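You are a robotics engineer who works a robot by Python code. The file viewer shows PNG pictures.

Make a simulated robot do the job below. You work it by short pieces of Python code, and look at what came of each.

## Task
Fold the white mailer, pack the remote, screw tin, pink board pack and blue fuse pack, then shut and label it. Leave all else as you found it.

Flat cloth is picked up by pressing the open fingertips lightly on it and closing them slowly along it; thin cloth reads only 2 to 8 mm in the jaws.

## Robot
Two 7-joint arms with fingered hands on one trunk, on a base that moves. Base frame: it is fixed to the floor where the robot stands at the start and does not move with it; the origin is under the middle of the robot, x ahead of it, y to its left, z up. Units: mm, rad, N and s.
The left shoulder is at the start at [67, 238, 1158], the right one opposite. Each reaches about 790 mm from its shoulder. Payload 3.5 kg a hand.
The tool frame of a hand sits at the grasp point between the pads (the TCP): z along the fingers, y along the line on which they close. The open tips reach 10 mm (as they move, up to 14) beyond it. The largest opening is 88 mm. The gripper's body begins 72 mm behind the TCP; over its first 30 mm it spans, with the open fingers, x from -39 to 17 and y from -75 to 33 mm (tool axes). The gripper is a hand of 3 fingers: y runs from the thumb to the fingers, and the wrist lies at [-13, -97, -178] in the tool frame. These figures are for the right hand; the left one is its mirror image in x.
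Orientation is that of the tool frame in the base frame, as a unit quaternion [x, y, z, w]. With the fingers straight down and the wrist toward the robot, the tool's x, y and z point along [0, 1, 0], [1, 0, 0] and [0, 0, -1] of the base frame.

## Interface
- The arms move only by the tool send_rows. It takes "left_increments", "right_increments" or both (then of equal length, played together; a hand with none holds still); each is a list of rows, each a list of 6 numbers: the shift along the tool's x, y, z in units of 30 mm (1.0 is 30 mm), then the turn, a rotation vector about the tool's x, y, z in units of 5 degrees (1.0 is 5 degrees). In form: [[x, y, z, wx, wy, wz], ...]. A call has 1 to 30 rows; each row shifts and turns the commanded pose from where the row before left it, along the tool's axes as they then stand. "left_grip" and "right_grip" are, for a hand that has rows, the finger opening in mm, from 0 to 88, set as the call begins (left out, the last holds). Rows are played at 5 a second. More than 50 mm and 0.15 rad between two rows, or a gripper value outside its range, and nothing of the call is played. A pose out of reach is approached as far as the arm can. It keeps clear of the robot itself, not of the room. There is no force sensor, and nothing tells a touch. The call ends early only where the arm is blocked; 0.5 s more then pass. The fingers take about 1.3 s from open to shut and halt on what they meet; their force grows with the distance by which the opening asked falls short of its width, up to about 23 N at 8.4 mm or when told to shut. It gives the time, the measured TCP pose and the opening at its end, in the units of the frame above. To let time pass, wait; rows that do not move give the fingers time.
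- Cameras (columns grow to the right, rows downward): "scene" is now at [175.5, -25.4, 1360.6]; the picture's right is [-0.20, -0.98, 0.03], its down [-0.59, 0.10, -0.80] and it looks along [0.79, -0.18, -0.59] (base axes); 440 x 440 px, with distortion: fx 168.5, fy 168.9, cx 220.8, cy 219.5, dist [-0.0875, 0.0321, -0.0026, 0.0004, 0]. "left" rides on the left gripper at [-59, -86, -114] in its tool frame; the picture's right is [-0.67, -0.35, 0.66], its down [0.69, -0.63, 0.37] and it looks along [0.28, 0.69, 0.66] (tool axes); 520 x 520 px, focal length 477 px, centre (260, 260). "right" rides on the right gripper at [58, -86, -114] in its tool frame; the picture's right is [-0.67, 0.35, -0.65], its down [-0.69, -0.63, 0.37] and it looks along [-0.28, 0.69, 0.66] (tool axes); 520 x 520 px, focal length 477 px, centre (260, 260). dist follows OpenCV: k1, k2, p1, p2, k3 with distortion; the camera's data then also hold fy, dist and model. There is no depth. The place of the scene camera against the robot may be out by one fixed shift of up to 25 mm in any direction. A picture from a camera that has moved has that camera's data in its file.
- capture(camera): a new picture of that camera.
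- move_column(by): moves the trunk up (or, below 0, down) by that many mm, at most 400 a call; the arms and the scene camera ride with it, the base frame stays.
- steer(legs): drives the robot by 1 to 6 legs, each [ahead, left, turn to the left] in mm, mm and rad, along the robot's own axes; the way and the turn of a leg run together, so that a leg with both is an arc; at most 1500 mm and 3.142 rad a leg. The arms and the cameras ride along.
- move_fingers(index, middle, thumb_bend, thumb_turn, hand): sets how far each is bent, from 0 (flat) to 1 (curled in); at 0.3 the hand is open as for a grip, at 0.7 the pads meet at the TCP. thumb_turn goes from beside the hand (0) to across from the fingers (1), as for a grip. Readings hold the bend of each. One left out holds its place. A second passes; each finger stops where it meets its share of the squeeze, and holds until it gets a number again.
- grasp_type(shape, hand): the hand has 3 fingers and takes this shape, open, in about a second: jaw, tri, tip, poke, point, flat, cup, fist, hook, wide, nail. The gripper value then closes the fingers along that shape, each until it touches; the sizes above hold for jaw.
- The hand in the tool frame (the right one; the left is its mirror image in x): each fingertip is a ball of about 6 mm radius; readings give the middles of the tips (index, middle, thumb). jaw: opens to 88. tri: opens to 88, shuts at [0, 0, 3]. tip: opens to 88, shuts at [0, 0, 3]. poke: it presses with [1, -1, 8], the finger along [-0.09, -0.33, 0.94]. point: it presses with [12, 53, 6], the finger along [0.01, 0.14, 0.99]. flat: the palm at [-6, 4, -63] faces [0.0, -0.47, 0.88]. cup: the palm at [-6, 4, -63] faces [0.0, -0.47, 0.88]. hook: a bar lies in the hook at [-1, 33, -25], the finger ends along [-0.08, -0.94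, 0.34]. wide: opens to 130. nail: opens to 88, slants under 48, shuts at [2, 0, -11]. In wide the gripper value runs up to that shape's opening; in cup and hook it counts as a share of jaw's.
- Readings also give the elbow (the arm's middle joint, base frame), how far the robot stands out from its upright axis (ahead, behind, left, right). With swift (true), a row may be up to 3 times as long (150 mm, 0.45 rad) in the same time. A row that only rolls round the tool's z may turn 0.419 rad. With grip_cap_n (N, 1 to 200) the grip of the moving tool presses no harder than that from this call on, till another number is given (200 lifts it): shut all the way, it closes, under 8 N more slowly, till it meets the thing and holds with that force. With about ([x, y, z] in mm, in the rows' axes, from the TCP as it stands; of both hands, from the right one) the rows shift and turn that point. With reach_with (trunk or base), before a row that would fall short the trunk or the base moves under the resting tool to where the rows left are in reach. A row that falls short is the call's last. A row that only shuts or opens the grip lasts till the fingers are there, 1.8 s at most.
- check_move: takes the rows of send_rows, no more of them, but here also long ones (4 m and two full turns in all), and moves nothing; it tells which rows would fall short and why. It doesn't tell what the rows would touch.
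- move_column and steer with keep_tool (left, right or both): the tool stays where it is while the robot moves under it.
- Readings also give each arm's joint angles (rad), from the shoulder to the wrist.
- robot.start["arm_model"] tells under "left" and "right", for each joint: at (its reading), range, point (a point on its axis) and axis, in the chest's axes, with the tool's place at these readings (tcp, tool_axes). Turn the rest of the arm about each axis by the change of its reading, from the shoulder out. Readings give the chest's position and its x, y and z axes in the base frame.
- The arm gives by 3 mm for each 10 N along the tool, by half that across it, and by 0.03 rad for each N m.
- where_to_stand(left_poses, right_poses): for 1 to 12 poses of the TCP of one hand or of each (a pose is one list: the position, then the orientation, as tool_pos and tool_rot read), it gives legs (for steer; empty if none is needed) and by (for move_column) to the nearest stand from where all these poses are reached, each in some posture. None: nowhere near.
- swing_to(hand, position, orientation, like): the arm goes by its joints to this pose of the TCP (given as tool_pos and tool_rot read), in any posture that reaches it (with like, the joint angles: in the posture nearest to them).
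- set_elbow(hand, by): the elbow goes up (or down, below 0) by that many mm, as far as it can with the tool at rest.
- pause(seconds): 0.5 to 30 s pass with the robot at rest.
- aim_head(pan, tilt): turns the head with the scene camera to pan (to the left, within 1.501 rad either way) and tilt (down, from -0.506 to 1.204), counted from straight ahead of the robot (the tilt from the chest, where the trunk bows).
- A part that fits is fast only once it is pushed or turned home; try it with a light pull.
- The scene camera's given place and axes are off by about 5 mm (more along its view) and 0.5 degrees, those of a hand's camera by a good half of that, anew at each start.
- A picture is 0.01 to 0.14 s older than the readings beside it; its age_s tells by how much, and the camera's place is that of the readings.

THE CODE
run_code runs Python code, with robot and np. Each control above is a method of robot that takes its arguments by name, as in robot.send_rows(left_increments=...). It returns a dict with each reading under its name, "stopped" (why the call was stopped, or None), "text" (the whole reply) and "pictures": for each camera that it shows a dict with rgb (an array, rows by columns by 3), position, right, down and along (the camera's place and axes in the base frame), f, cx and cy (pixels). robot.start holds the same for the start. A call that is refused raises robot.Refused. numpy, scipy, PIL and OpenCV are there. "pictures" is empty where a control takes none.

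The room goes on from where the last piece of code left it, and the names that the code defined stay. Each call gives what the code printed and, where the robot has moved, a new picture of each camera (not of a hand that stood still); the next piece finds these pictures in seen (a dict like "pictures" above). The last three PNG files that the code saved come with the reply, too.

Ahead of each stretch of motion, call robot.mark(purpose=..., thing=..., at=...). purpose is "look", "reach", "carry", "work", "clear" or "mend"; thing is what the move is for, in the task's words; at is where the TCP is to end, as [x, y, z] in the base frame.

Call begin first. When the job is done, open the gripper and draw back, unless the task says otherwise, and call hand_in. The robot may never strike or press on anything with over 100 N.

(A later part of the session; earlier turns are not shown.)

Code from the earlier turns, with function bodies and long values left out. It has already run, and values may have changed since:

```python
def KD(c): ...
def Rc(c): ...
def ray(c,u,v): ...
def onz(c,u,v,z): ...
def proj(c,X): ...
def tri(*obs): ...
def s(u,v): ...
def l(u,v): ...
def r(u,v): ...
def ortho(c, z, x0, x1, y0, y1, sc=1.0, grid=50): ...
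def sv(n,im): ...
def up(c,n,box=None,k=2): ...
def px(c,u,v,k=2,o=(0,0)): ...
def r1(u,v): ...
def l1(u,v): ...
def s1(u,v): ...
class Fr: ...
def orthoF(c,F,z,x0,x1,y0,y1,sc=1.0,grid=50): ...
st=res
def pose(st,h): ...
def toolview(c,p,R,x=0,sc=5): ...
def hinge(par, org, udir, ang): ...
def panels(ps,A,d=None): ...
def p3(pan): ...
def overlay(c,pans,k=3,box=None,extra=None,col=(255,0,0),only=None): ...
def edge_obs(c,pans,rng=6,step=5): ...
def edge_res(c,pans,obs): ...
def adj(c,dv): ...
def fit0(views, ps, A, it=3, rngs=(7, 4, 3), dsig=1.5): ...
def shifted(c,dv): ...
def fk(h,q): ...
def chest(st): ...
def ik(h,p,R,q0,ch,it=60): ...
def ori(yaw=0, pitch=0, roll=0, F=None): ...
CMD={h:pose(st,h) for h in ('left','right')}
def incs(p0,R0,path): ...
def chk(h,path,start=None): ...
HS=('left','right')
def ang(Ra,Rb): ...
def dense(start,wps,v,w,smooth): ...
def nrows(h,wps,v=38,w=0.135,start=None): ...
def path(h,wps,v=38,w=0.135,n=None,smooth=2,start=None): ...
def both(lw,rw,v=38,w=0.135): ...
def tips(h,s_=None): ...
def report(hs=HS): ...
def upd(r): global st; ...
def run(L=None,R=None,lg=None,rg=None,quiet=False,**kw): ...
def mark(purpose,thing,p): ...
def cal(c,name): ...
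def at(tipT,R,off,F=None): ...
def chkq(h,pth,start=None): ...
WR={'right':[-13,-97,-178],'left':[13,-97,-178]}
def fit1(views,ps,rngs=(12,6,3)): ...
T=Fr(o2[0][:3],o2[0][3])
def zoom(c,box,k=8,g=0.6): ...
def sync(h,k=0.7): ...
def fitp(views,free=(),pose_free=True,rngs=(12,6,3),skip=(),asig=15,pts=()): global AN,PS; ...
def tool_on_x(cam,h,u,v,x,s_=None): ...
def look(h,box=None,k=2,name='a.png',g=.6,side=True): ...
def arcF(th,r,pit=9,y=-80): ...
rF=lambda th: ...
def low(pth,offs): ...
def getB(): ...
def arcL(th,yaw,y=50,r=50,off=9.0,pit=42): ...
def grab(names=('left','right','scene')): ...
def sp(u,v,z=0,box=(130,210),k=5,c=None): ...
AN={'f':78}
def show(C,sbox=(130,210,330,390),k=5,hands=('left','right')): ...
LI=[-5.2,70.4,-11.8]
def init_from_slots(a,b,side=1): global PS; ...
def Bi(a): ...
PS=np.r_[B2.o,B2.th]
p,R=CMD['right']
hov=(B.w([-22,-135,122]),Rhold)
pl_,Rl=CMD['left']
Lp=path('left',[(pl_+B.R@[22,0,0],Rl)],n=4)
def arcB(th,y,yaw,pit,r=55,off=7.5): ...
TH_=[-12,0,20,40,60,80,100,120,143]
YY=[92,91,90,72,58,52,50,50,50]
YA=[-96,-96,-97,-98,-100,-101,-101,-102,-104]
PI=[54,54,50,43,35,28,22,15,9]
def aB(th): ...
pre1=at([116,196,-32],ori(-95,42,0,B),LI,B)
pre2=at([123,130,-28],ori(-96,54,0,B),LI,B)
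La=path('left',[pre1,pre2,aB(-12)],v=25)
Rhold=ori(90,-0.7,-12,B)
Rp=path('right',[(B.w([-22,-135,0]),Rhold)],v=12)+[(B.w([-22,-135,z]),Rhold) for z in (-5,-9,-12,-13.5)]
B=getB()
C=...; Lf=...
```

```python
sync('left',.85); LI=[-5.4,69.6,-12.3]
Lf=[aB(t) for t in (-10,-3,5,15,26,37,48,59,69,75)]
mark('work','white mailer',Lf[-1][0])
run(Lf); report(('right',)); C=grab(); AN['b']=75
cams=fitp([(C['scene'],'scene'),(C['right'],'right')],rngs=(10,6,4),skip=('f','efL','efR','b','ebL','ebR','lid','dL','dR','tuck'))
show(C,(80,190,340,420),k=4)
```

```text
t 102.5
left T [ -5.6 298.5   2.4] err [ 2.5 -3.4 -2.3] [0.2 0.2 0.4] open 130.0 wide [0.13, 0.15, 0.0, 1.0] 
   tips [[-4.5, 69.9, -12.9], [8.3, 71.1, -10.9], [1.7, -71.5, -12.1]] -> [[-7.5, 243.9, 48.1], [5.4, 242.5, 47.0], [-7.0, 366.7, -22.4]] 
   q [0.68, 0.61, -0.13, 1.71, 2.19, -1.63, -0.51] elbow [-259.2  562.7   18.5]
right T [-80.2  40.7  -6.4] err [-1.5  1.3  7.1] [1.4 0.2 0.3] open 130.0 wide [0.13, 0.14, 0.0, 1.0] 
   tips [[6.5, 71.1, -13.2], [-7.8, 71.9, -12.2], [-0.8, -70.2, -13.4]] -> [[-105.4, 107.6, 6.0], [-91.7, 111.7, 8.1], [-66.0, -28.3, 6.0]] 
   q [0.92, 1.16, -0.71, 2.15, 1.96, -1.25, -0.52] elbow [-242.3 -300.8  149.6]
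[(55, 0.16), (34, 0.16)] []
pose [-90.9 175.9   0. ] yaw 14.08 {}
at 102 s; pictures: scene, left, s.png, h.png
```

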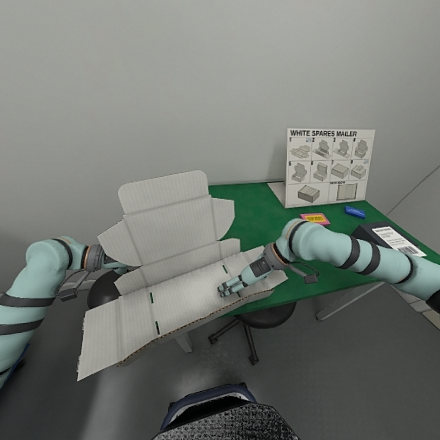

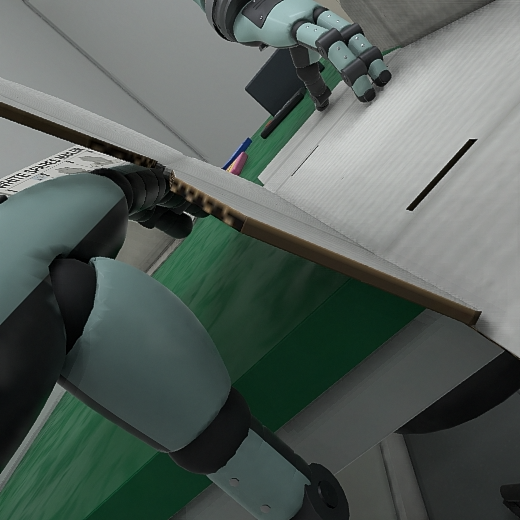

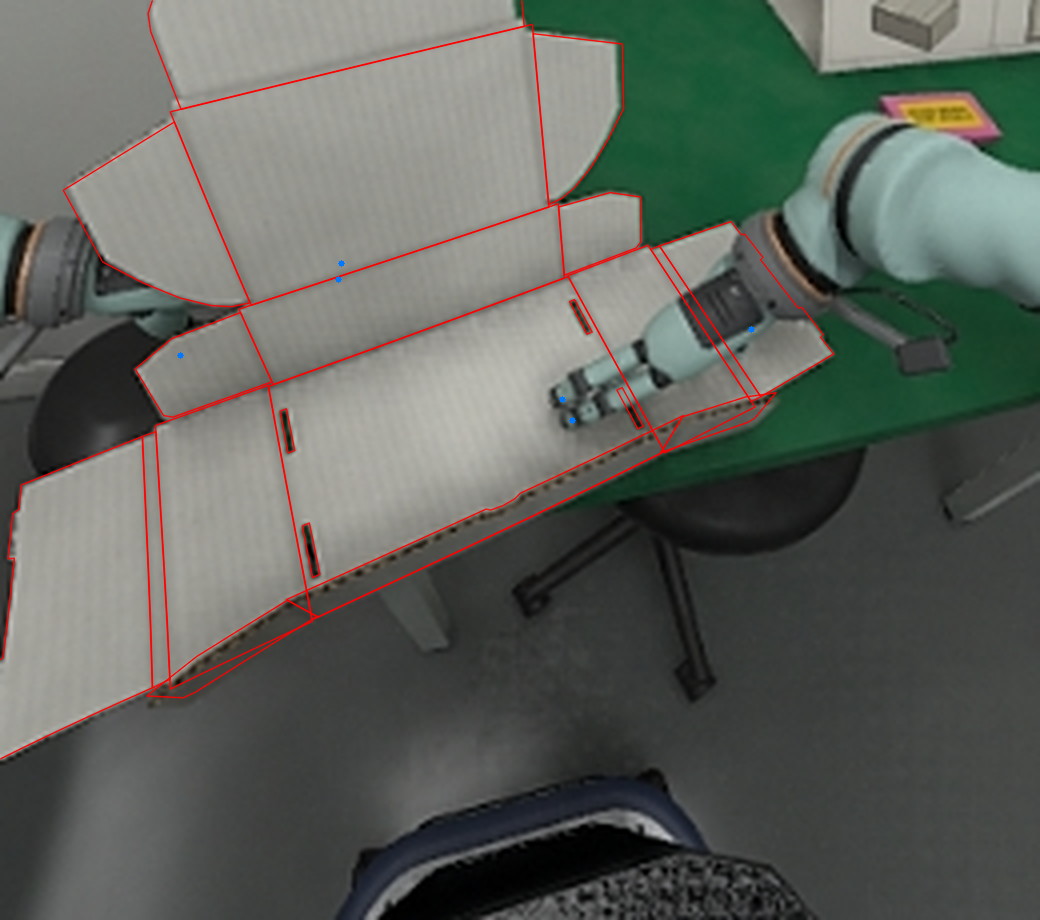

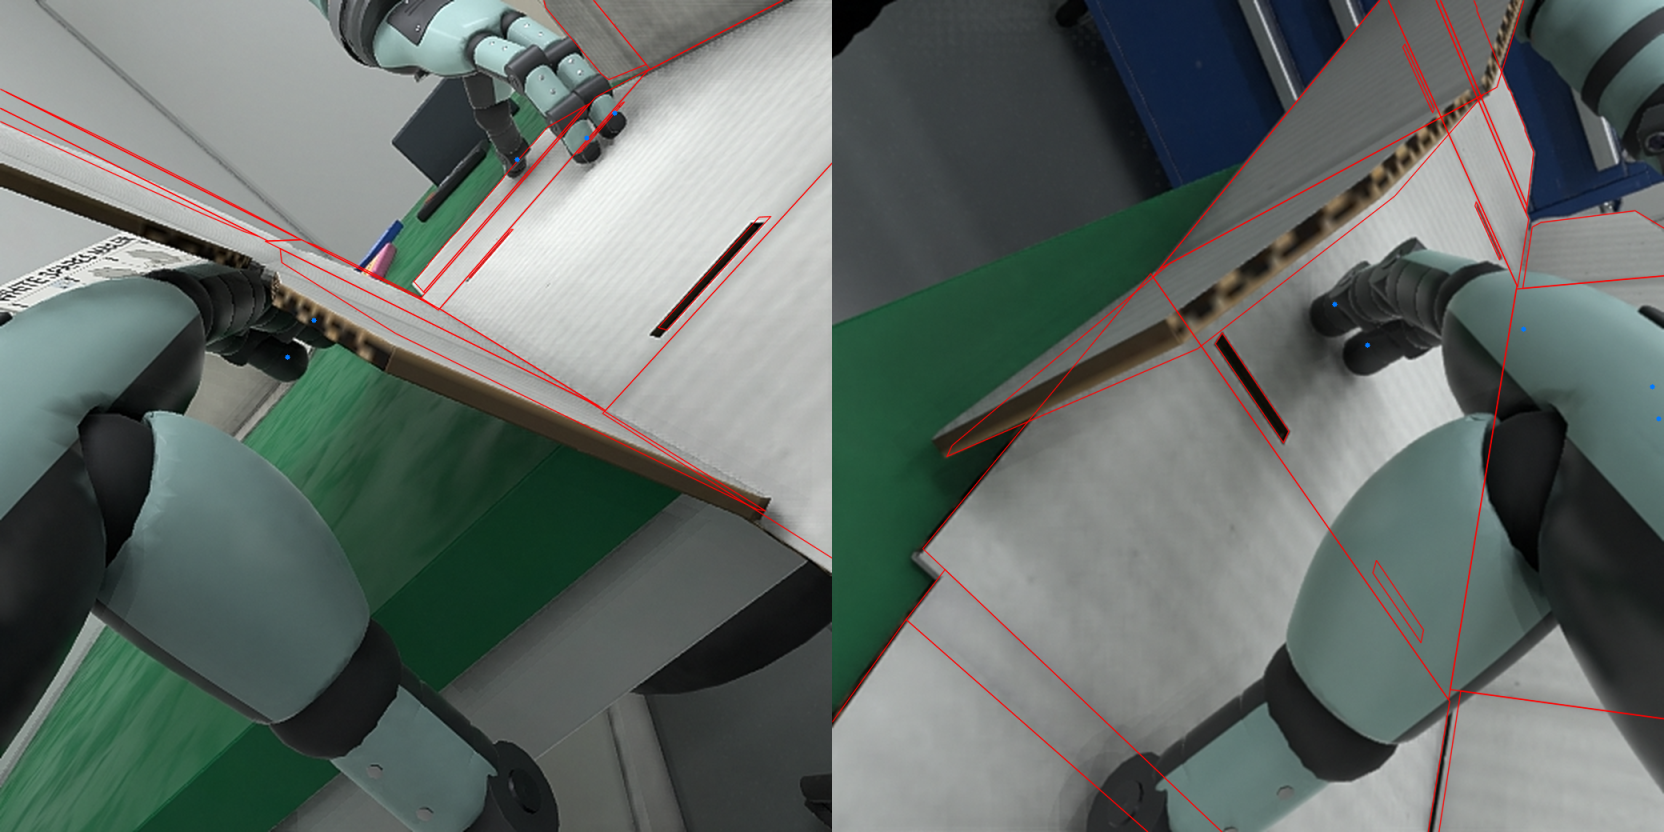

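```python
B=getB(); sync('left',.45)
def aB(th): return arcB(th,np.interp(th,TH_,YY)-2,np.interp(th,TH_,YA)-1,np.interp(th,TH_,PI),r=57)
Lf=[aB(t) for t in (80,89,99,109,118,126,133,138,141)]
p,R=CMD['right']; Rp=[(p+[0,0,-1.2],R),(p+[0,0,-2],R)]
print(chk('left',Lf)[:80])
mark('work','white mailer',Lf[-1][0])
run(Lf,Rp); C=grab(); AN['b']=141; AN['lid']=-15
cams=fitp([(C['scene'],'scene'),(C['right'],'right')],rngs=(10,6,4),skip=('f','efL','efR','b','ebL','ebR','lid','dL','dR','tuck'))
show(C,(80,190,340,420),k=4)
```

```text
every row is in reach
left fingertips at the last pose, as now bent (base frame)
t 104.8
left T [-66.1 297.2  17.9] err [1.4 1.1 1.1] [-0.1  0.2  0.3] open 130.1 wide [0.11, 0.15, 0.0, 1.0] 
   tips [[-3.6, 72.3, -12.9], [8.3, 71.1, -10.9], [1.7, -71.5, -12.1]] -> [[-70.2, 228.2, 42.8], [-58.3, 228.9, 40.6], [-63.9, 369.8, 17.8]] 
   q [0.76, 0.79, -0.3, 2.03, 2.07, -1.7, -0.12] elbow [-247.9  595.7   60.9]
right T [-80.5  40.7  -6.3] err [-1.8  1.3  9.2] [1.4 0.1 0.7] open 129.3 wide [0.13, 0.15, 0.0, 1.0] 
   tips [[5.6, 71.2, -12.4], [-8.8, 71.9, -12.4], [-0.1, -71.3, -13.3]] -> [[-105.2, 107.8, 5.5], [-91.7, 111.8, 8.6], [-66.2, -29.4, 5.9]] 
   q [0.92, 1.15, -0.71, 2.15, 1.96, -1.25, -0.53] elbow [-241.8 -301.8  151.6]
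[(28, 0.14), (15, 0.14)] []
pose [-91.3 175.7   0. ] yaw 14.15 {}
at 105 s; pictures: scene, left, s.png, h.png
```

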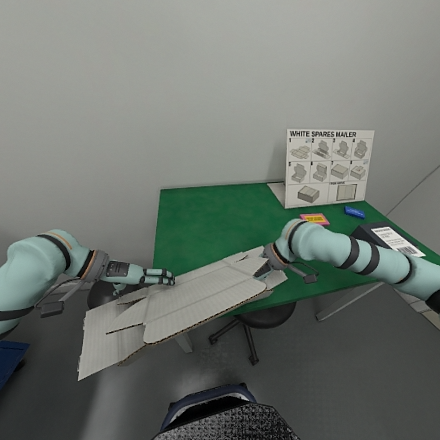

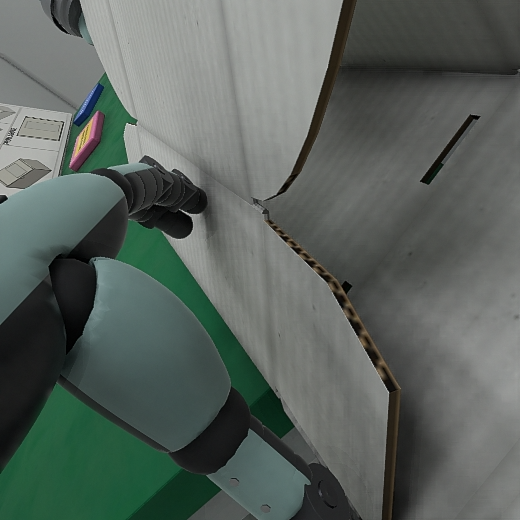

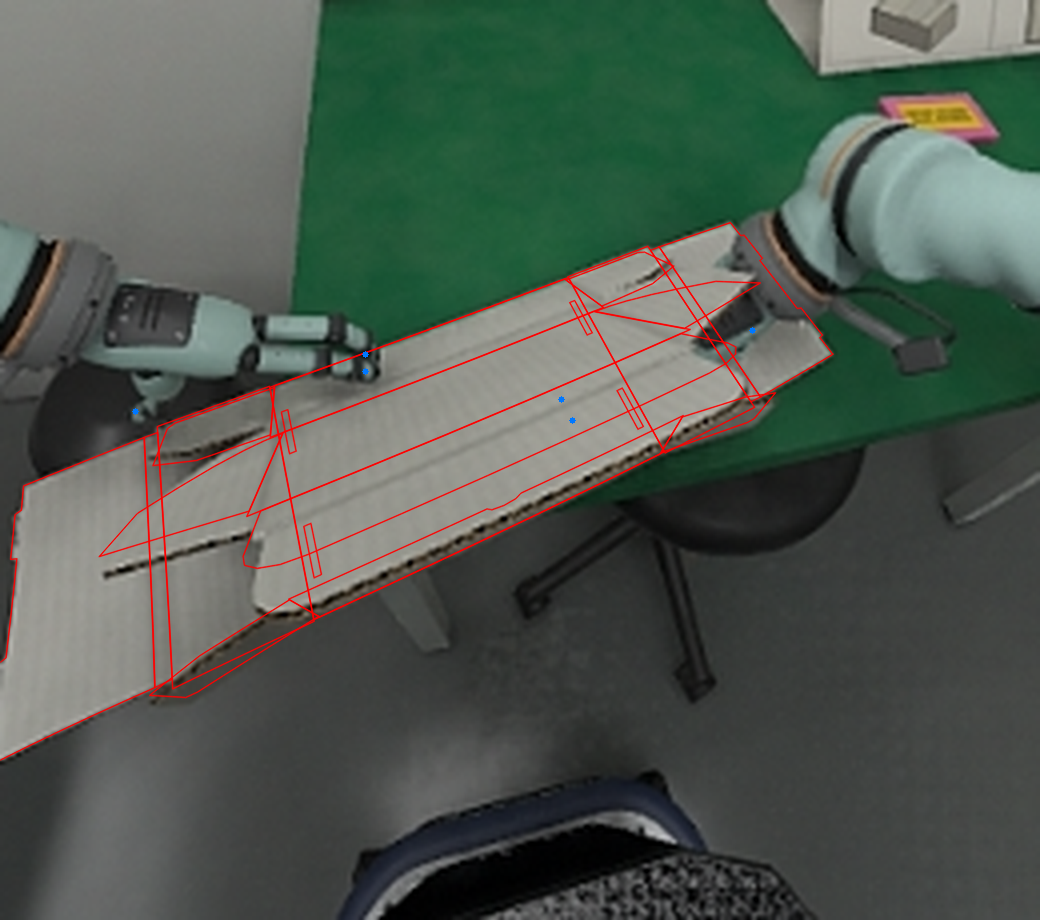

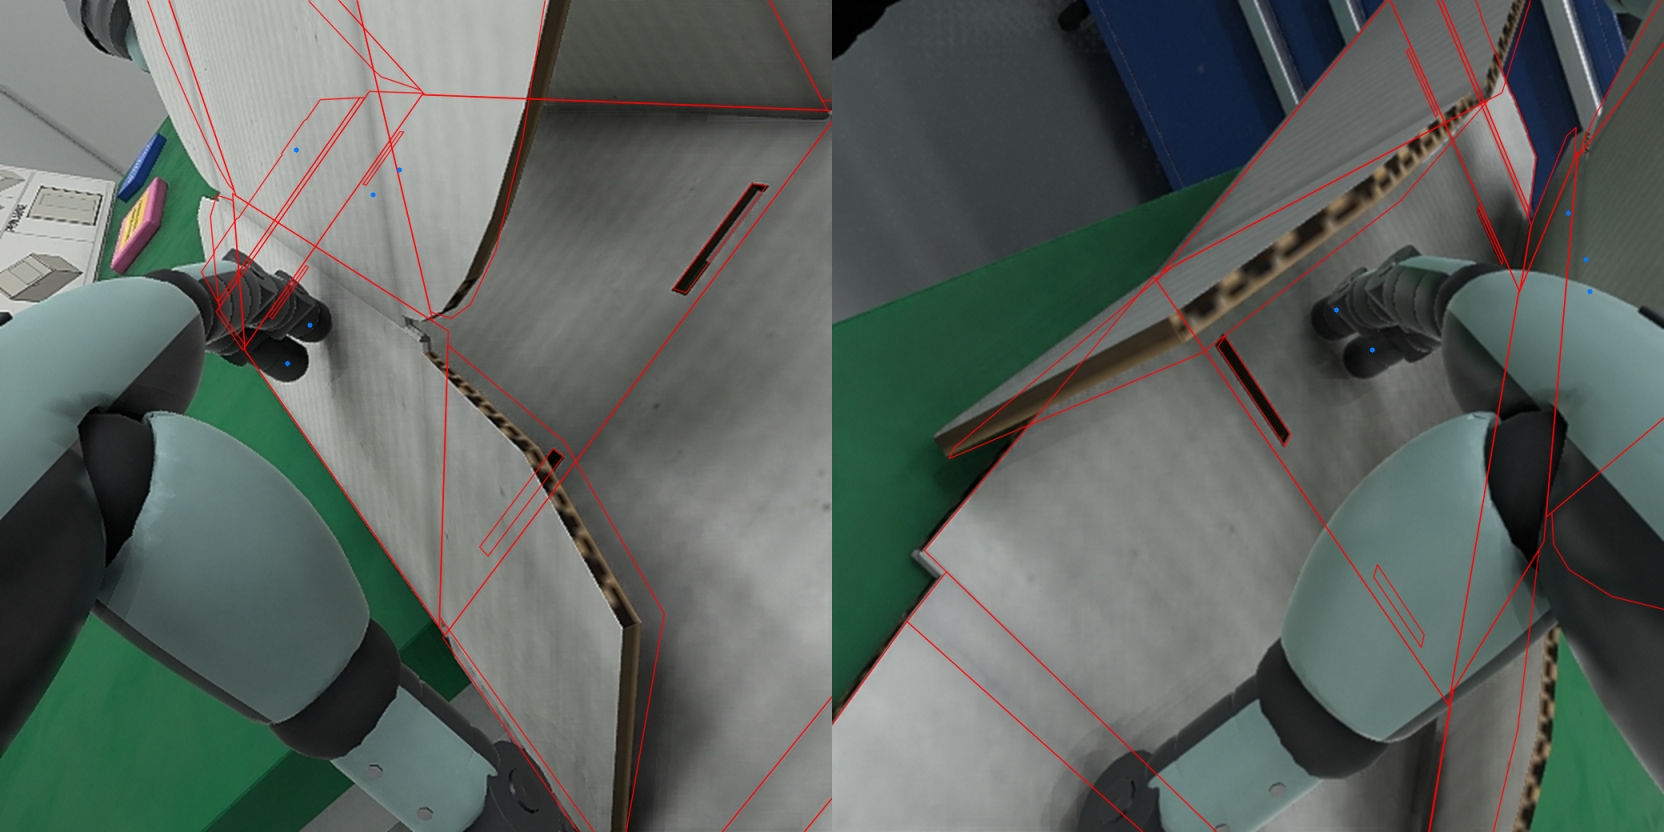

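```python
B=getB()
Lf=[aB(t) for t in (144,147,149.5)]
mark('work','white mailer',Lf[-1][0])
run(Lf); Cb=grab(('left',))
upd(robot.pause(seconds=14))
Lf=[aB(t) for t in (144,134,122,108,94,82,73,68)]
mark('clear','white mailer',Lf[-1][0])
run(Lf); C=grab(); AN.update(b=85,lid=-3)
cams=fitp([(C['scene'],'scene')],free=['b','lid','dL','dR','tuck','ebL','ebR'],rngs=(14,8,4),skip=('f','efL','efR'))
show(C,(80,150,340,400),k=4,hands=('left',))
sv('a.png',overlay(cal(Cb['left'],'left'),panels(PS,{**AN,'b':145,'ebL':-10}),2))
```

```text
t 105.9
left T [-71.1 295.9  15.1] err [2.2 1.1 4. ] [-1.3  0.4  1.2] open 130.1 wide [0.11, 0.15, 0.0, 1.0] 
   tips [[-1.9, 72.0, -13.7], [8.3, 71.1, -10.9], [2.5, -71.3, -13.2]] -> [[-72.5, 227.5, 41.4], [-62.3, 228.0, 38.4], [-69.1, 368.5, 15.4]] 
   q [0.74, 0.79, -0.3, 2.05, 2.05, -1.69, -0.12] elbow [-253.9  597.2   55.6]
t 122.7
left T [ -5.9 303.5   0.3] err [ 0.9 -0.6 -0.9] [ 0.2 -0.  -0.1] open 129.3 wide [0.13, 0.15, 0.0, 1.0] 
   tips [[-5.3, 70.9, -12.4], [8.3, 71.1, -10.9], [0.2, -71.3, -13.1]] -> [[-8.7, 249.8, 48.4], [4.9, 249.5, 47.3], [-8.9, 370.8, -26.4]] 
   q [0.66, 0.59, -0.1, 1.68, 2.22, -1.64, -0.56] elbow [-264.5  557.2   11.9]
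[(47, 0.18)] []
pose [-92.2 176.1   0. ] yaw 14.77 {'b': (85.0, 15.0), 'lid': (-3.0, 15.0), 'dL': (-0.0, 15.0), 'dR': (0.0, 15.0), 'tuck': (-0.0, 15.0), 'ebL': (-0.0, 15.0), 'ebR': (0.0, 15.0)}
at 123 s; pictures: scene, left, s.png, h.png, a.png
```

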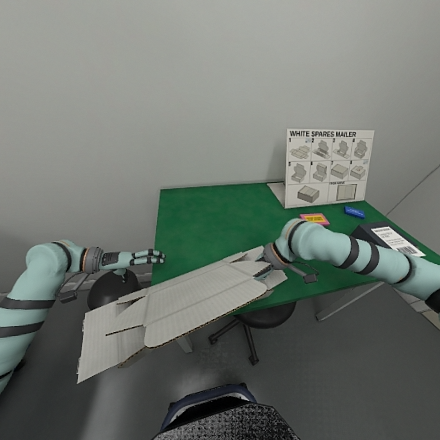

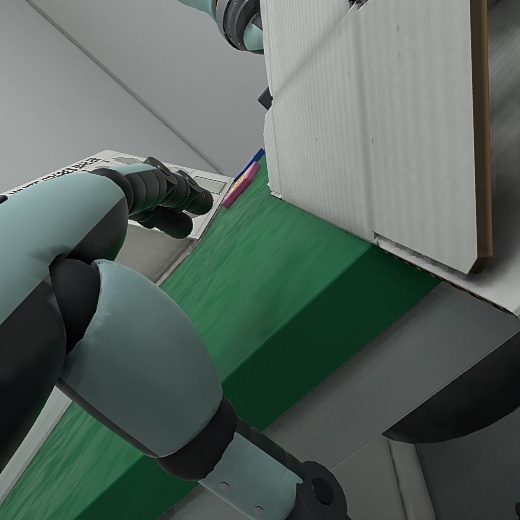

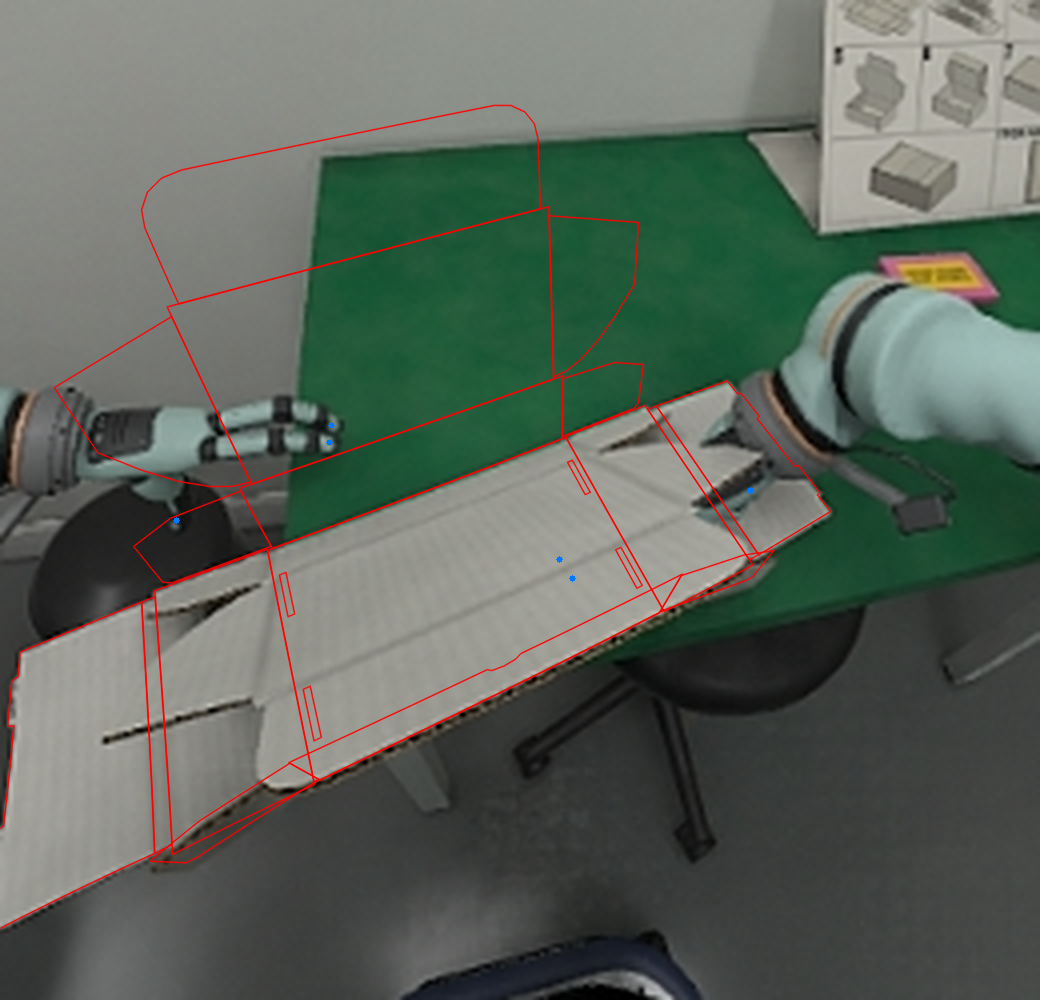

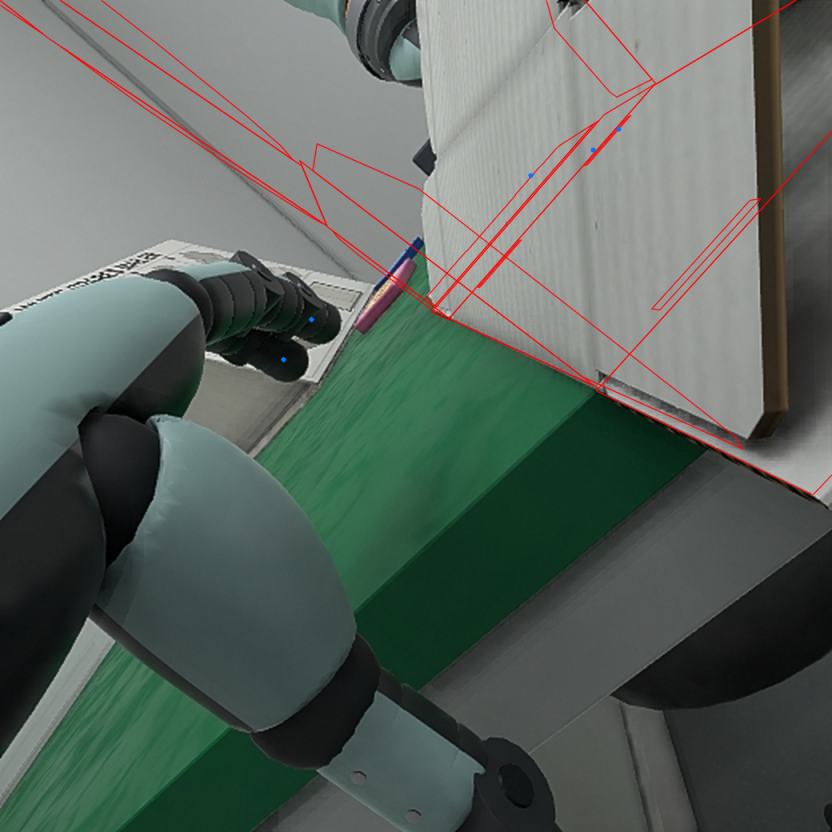

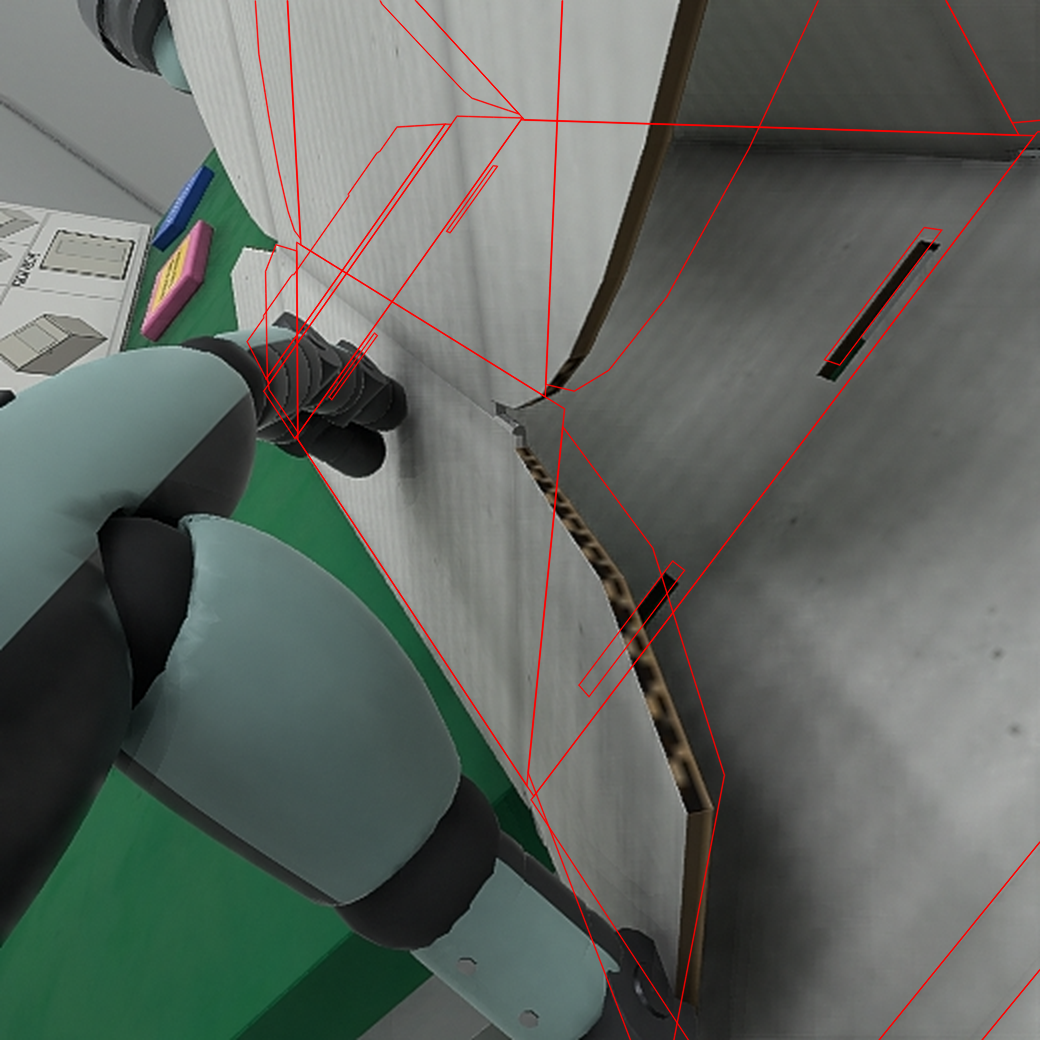

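```python
AN.update(b=135,lid=0,dR=-10)
pn=panels(PS,AN)
sv('s.png',np.hstack([zoom(C['scene'],(200,210,320,320),8,1),overlay(cal(C['scene'],'scene'),pn,8,(200,210,320,320),extra=tips('right'))]))
sv('h.png',np.hstack([zoom(C['right'],(0,0,520,520),1,.7),zoom(C['left'],(0,0,520,520),1,.7),overlay(cal(C['left'],'left'),pn,1)]))
report()
```

```text
left T [ -5.9 303.5   0.3] err [ 0.9 -0.6 -0.9] [ 0.2 -0.  -0.1] open 129.3 wide [0.13, 0.15, 0.0, 1.0] 
   tips [[-5.3, 70.9, -12.4], [8.3, 71.1, -10.9], [0.2, -71.3, -13.1]] -> [[-8.7, 249.8, 48.4], [4.9, 249.5, 47.3], [-8.9, 370.8, -26.4]] 
   q [0.66, 0.59, -0.1, 1.68, 2.22, -1.64, -0.56] elbow [-264.5  557.2   11.9]
right T [-81.   41.5  -6.8] err [-2.4  2.   8.7] [1.5 0.2 0.8] open 129.5 wide [0.13, 0.15, 0.0, 1.0] 
   tips [[4.4, 69.4, -12.1], [-9.3, 72.1, -11.4], [-0.1, -71.3, -13.3]] -> [[-104.3, 107.1, 5.1], [-91.8, 112.9, 7.3], [-66.5, -28.6, 5.3]] 
   q [0.92, 1.15, -0.71, 2.14, 1.96, -1.25, -0.53] elbow [-240.9 -296.   145.3]
at 123 s; pictures: s.png, h.png
```

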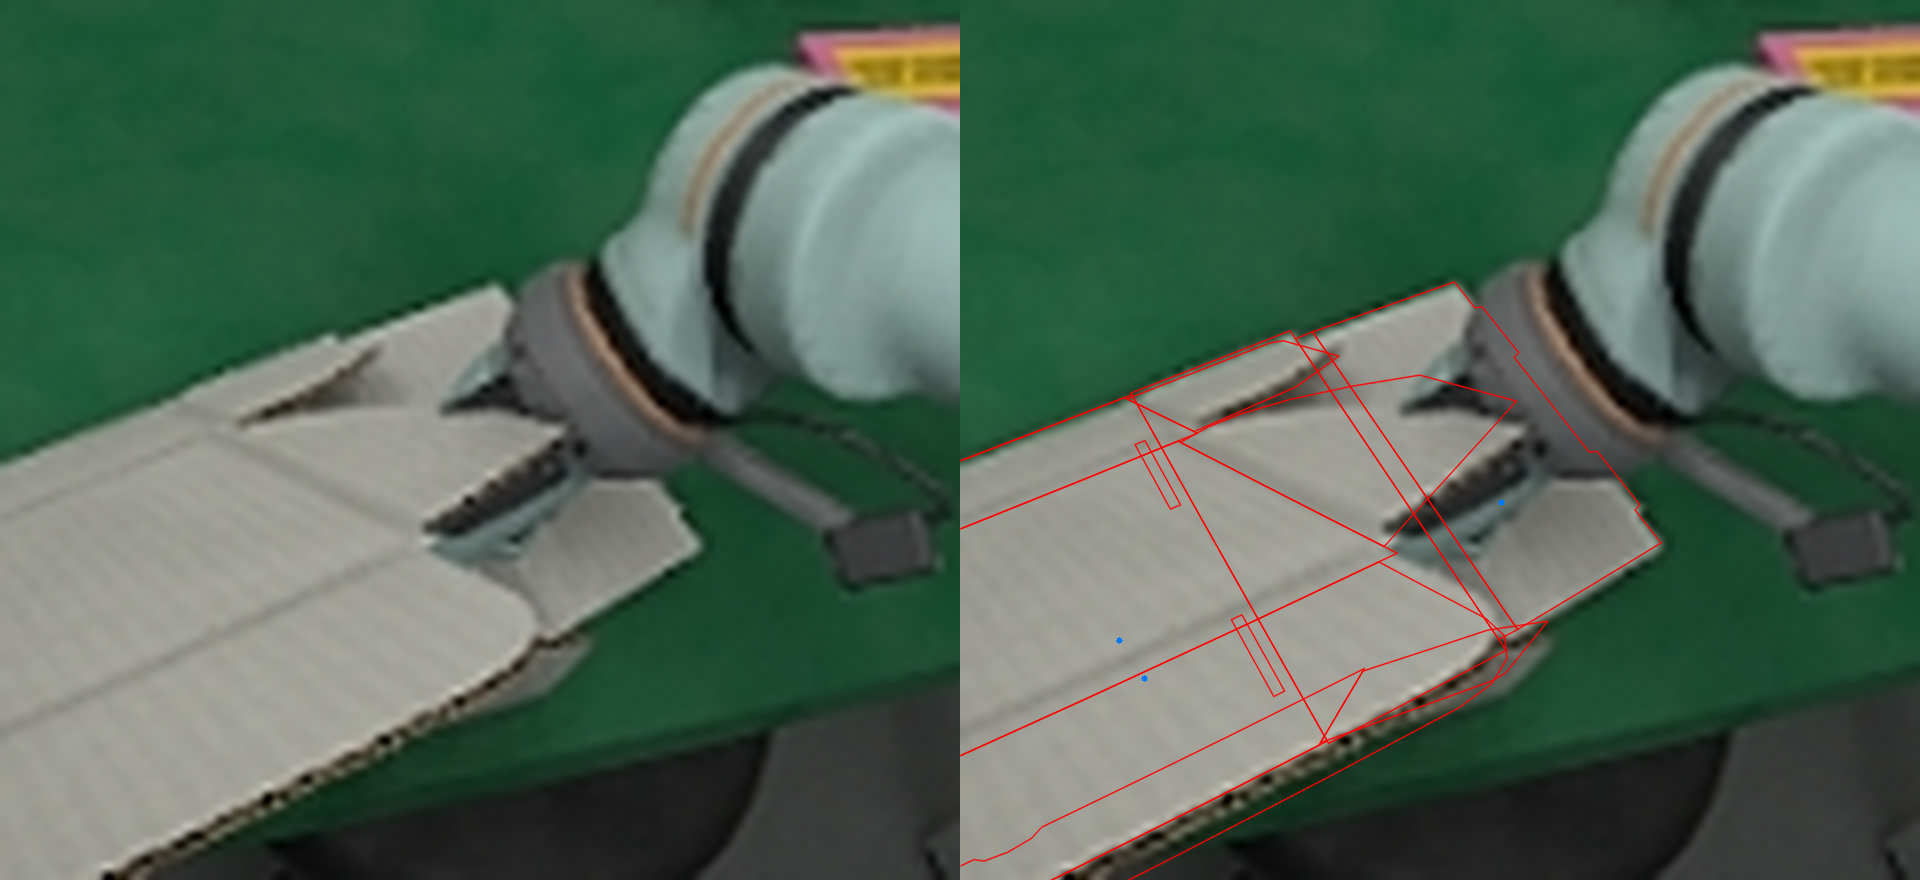

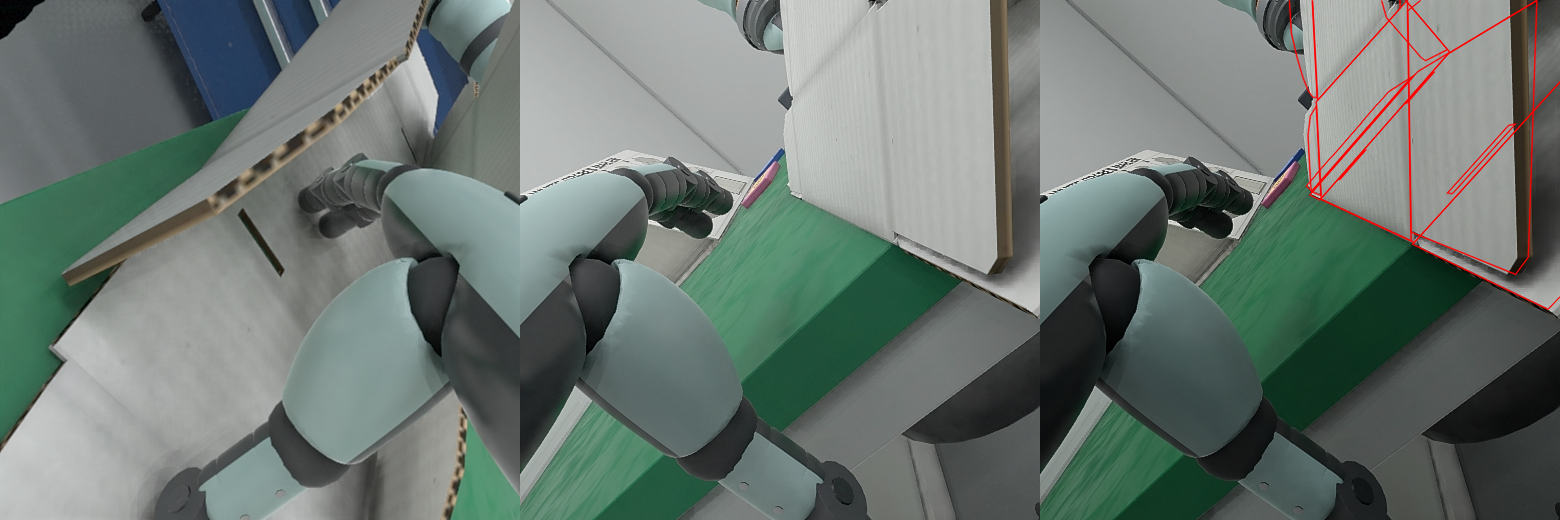

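```python
B=getB()
p,R=CMD['right']; d=B.R@np.array([0,-18.,0])
w=[(p+[0,0,7],R),(p+[0,0,11]+d*.2,R),(p+[0,0,11]+d*.6,R),(p+[0,0,10]+d,R),(p+[0,0,6]+d,R),(p+[0,0,4]+d,R)]
mark('mend','white mailer',w[-1][0])
run(None,w); C=grab()
show(C,(80,150,340,400),k=4,hands=('left',))
```

```text
t 124.4
right T [-73.9  23.3  -6.6] err [0.2 1.2 4.9] [ 1.   0.1 -0. ] open 129.9 wide [0.13, 0.16, 0.0, 1.0] 
   tips [[5.0, 70.5, -13.4], [-9.7, 69.7, -11.1], [-0.1, -71.3, -13.3]] -> [[-97.3, 90.1, 5.8], [-82.6, 92.7, 6.7], [-60.5, -46.9, 6.1]] 
   q [0.9, 1.2, -0.68, 2.13, 2.0, -1.24, -0.58] elbow [-251.7 -306.8  156.2]
at 124 s; pictures: scene, right, s.png, h.png
```

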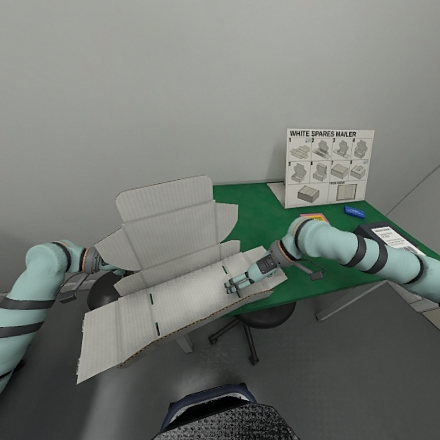

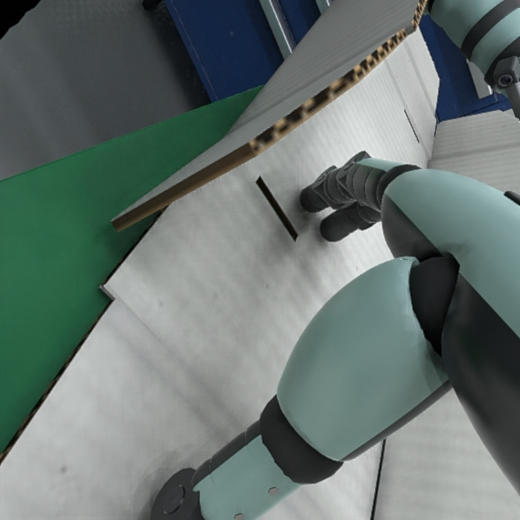

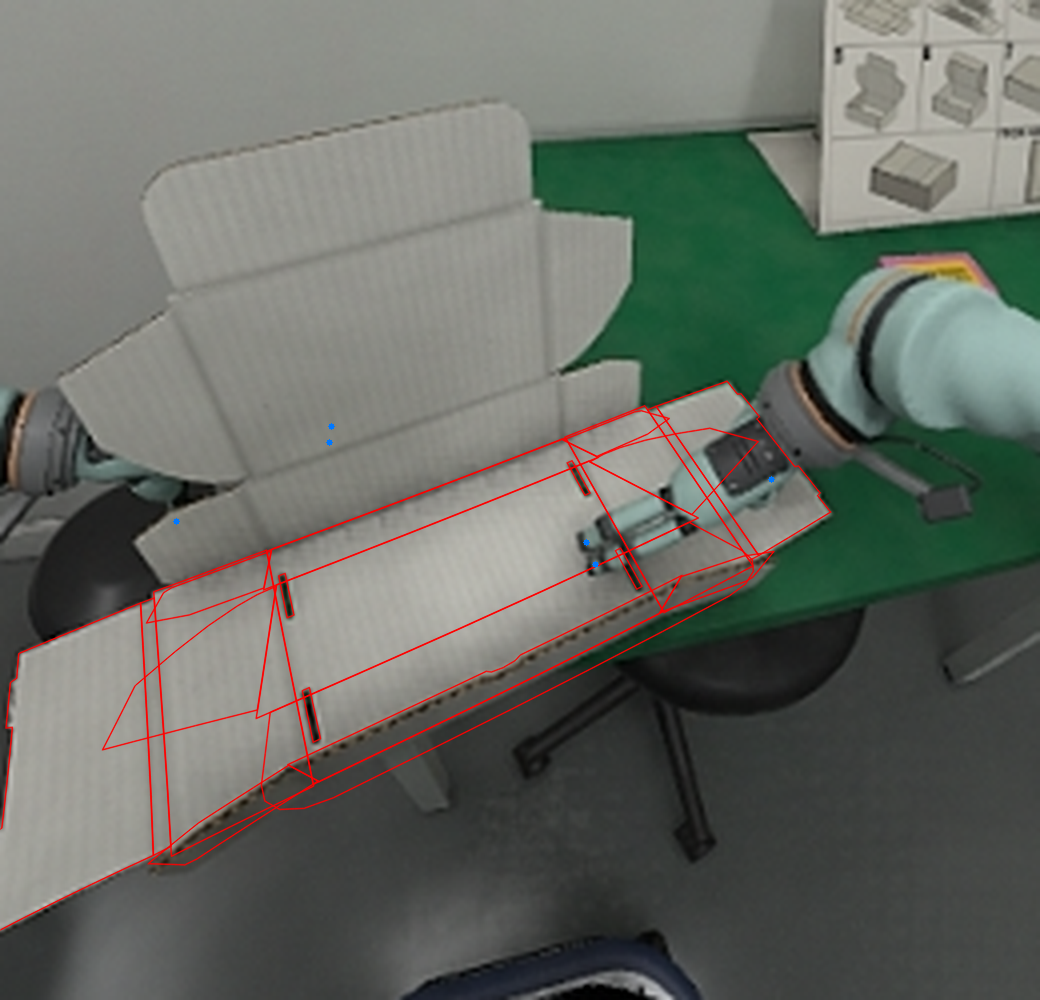

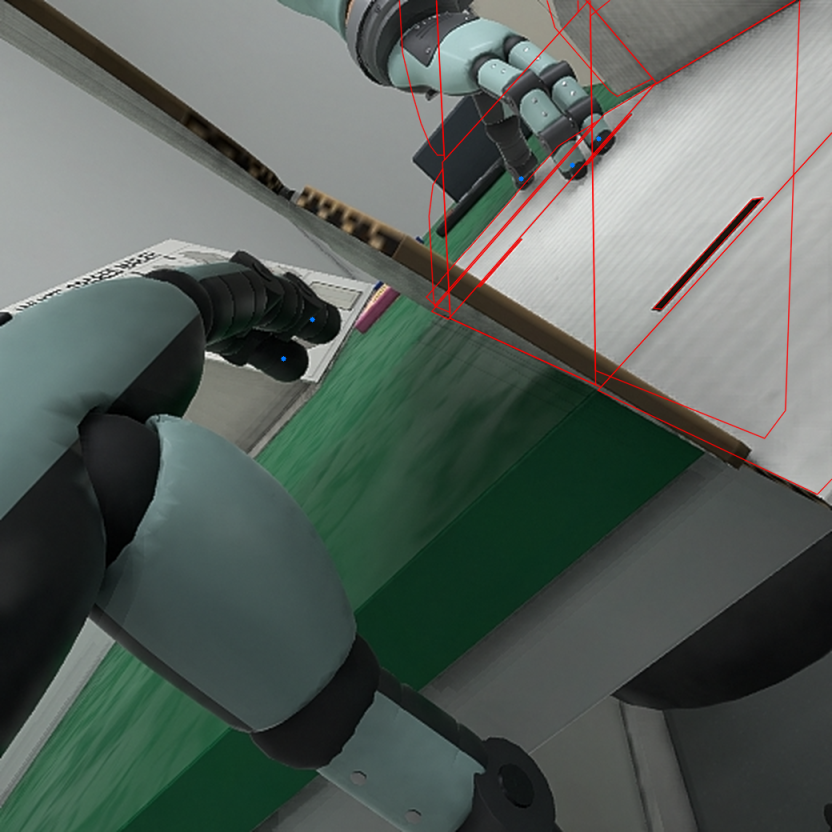

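```python
AN.update(b=82,lid=-2,dR=0,dL=0,tuck=0,ebL=0,ebR=0)
cams=fitp([(C['scene'],'scene')],free=['b','lid','dL','dR','tuck','ebL','ebR'],rngs=(14,8,4),skip=('f','efL','efR'),asig=5)
show(C,(60,150,340,400),k=4,hands=('left','right'))
```

```text
[(67, 0.09)] []
pose [-93.  176.1   0. ] yaw 14.62 {'b': (81.1, 1.4), 'lid': (0.0, 2.3), 'dL': (0.0, 5.0), 'dR': (-1.1, 3.0), 'tuck': (1.3, 3.7), 'ebL': (0.0, 5.0), 'ebR': (-1.8, 3.3)}
at 124 s; pictures: s.png, h.png
```

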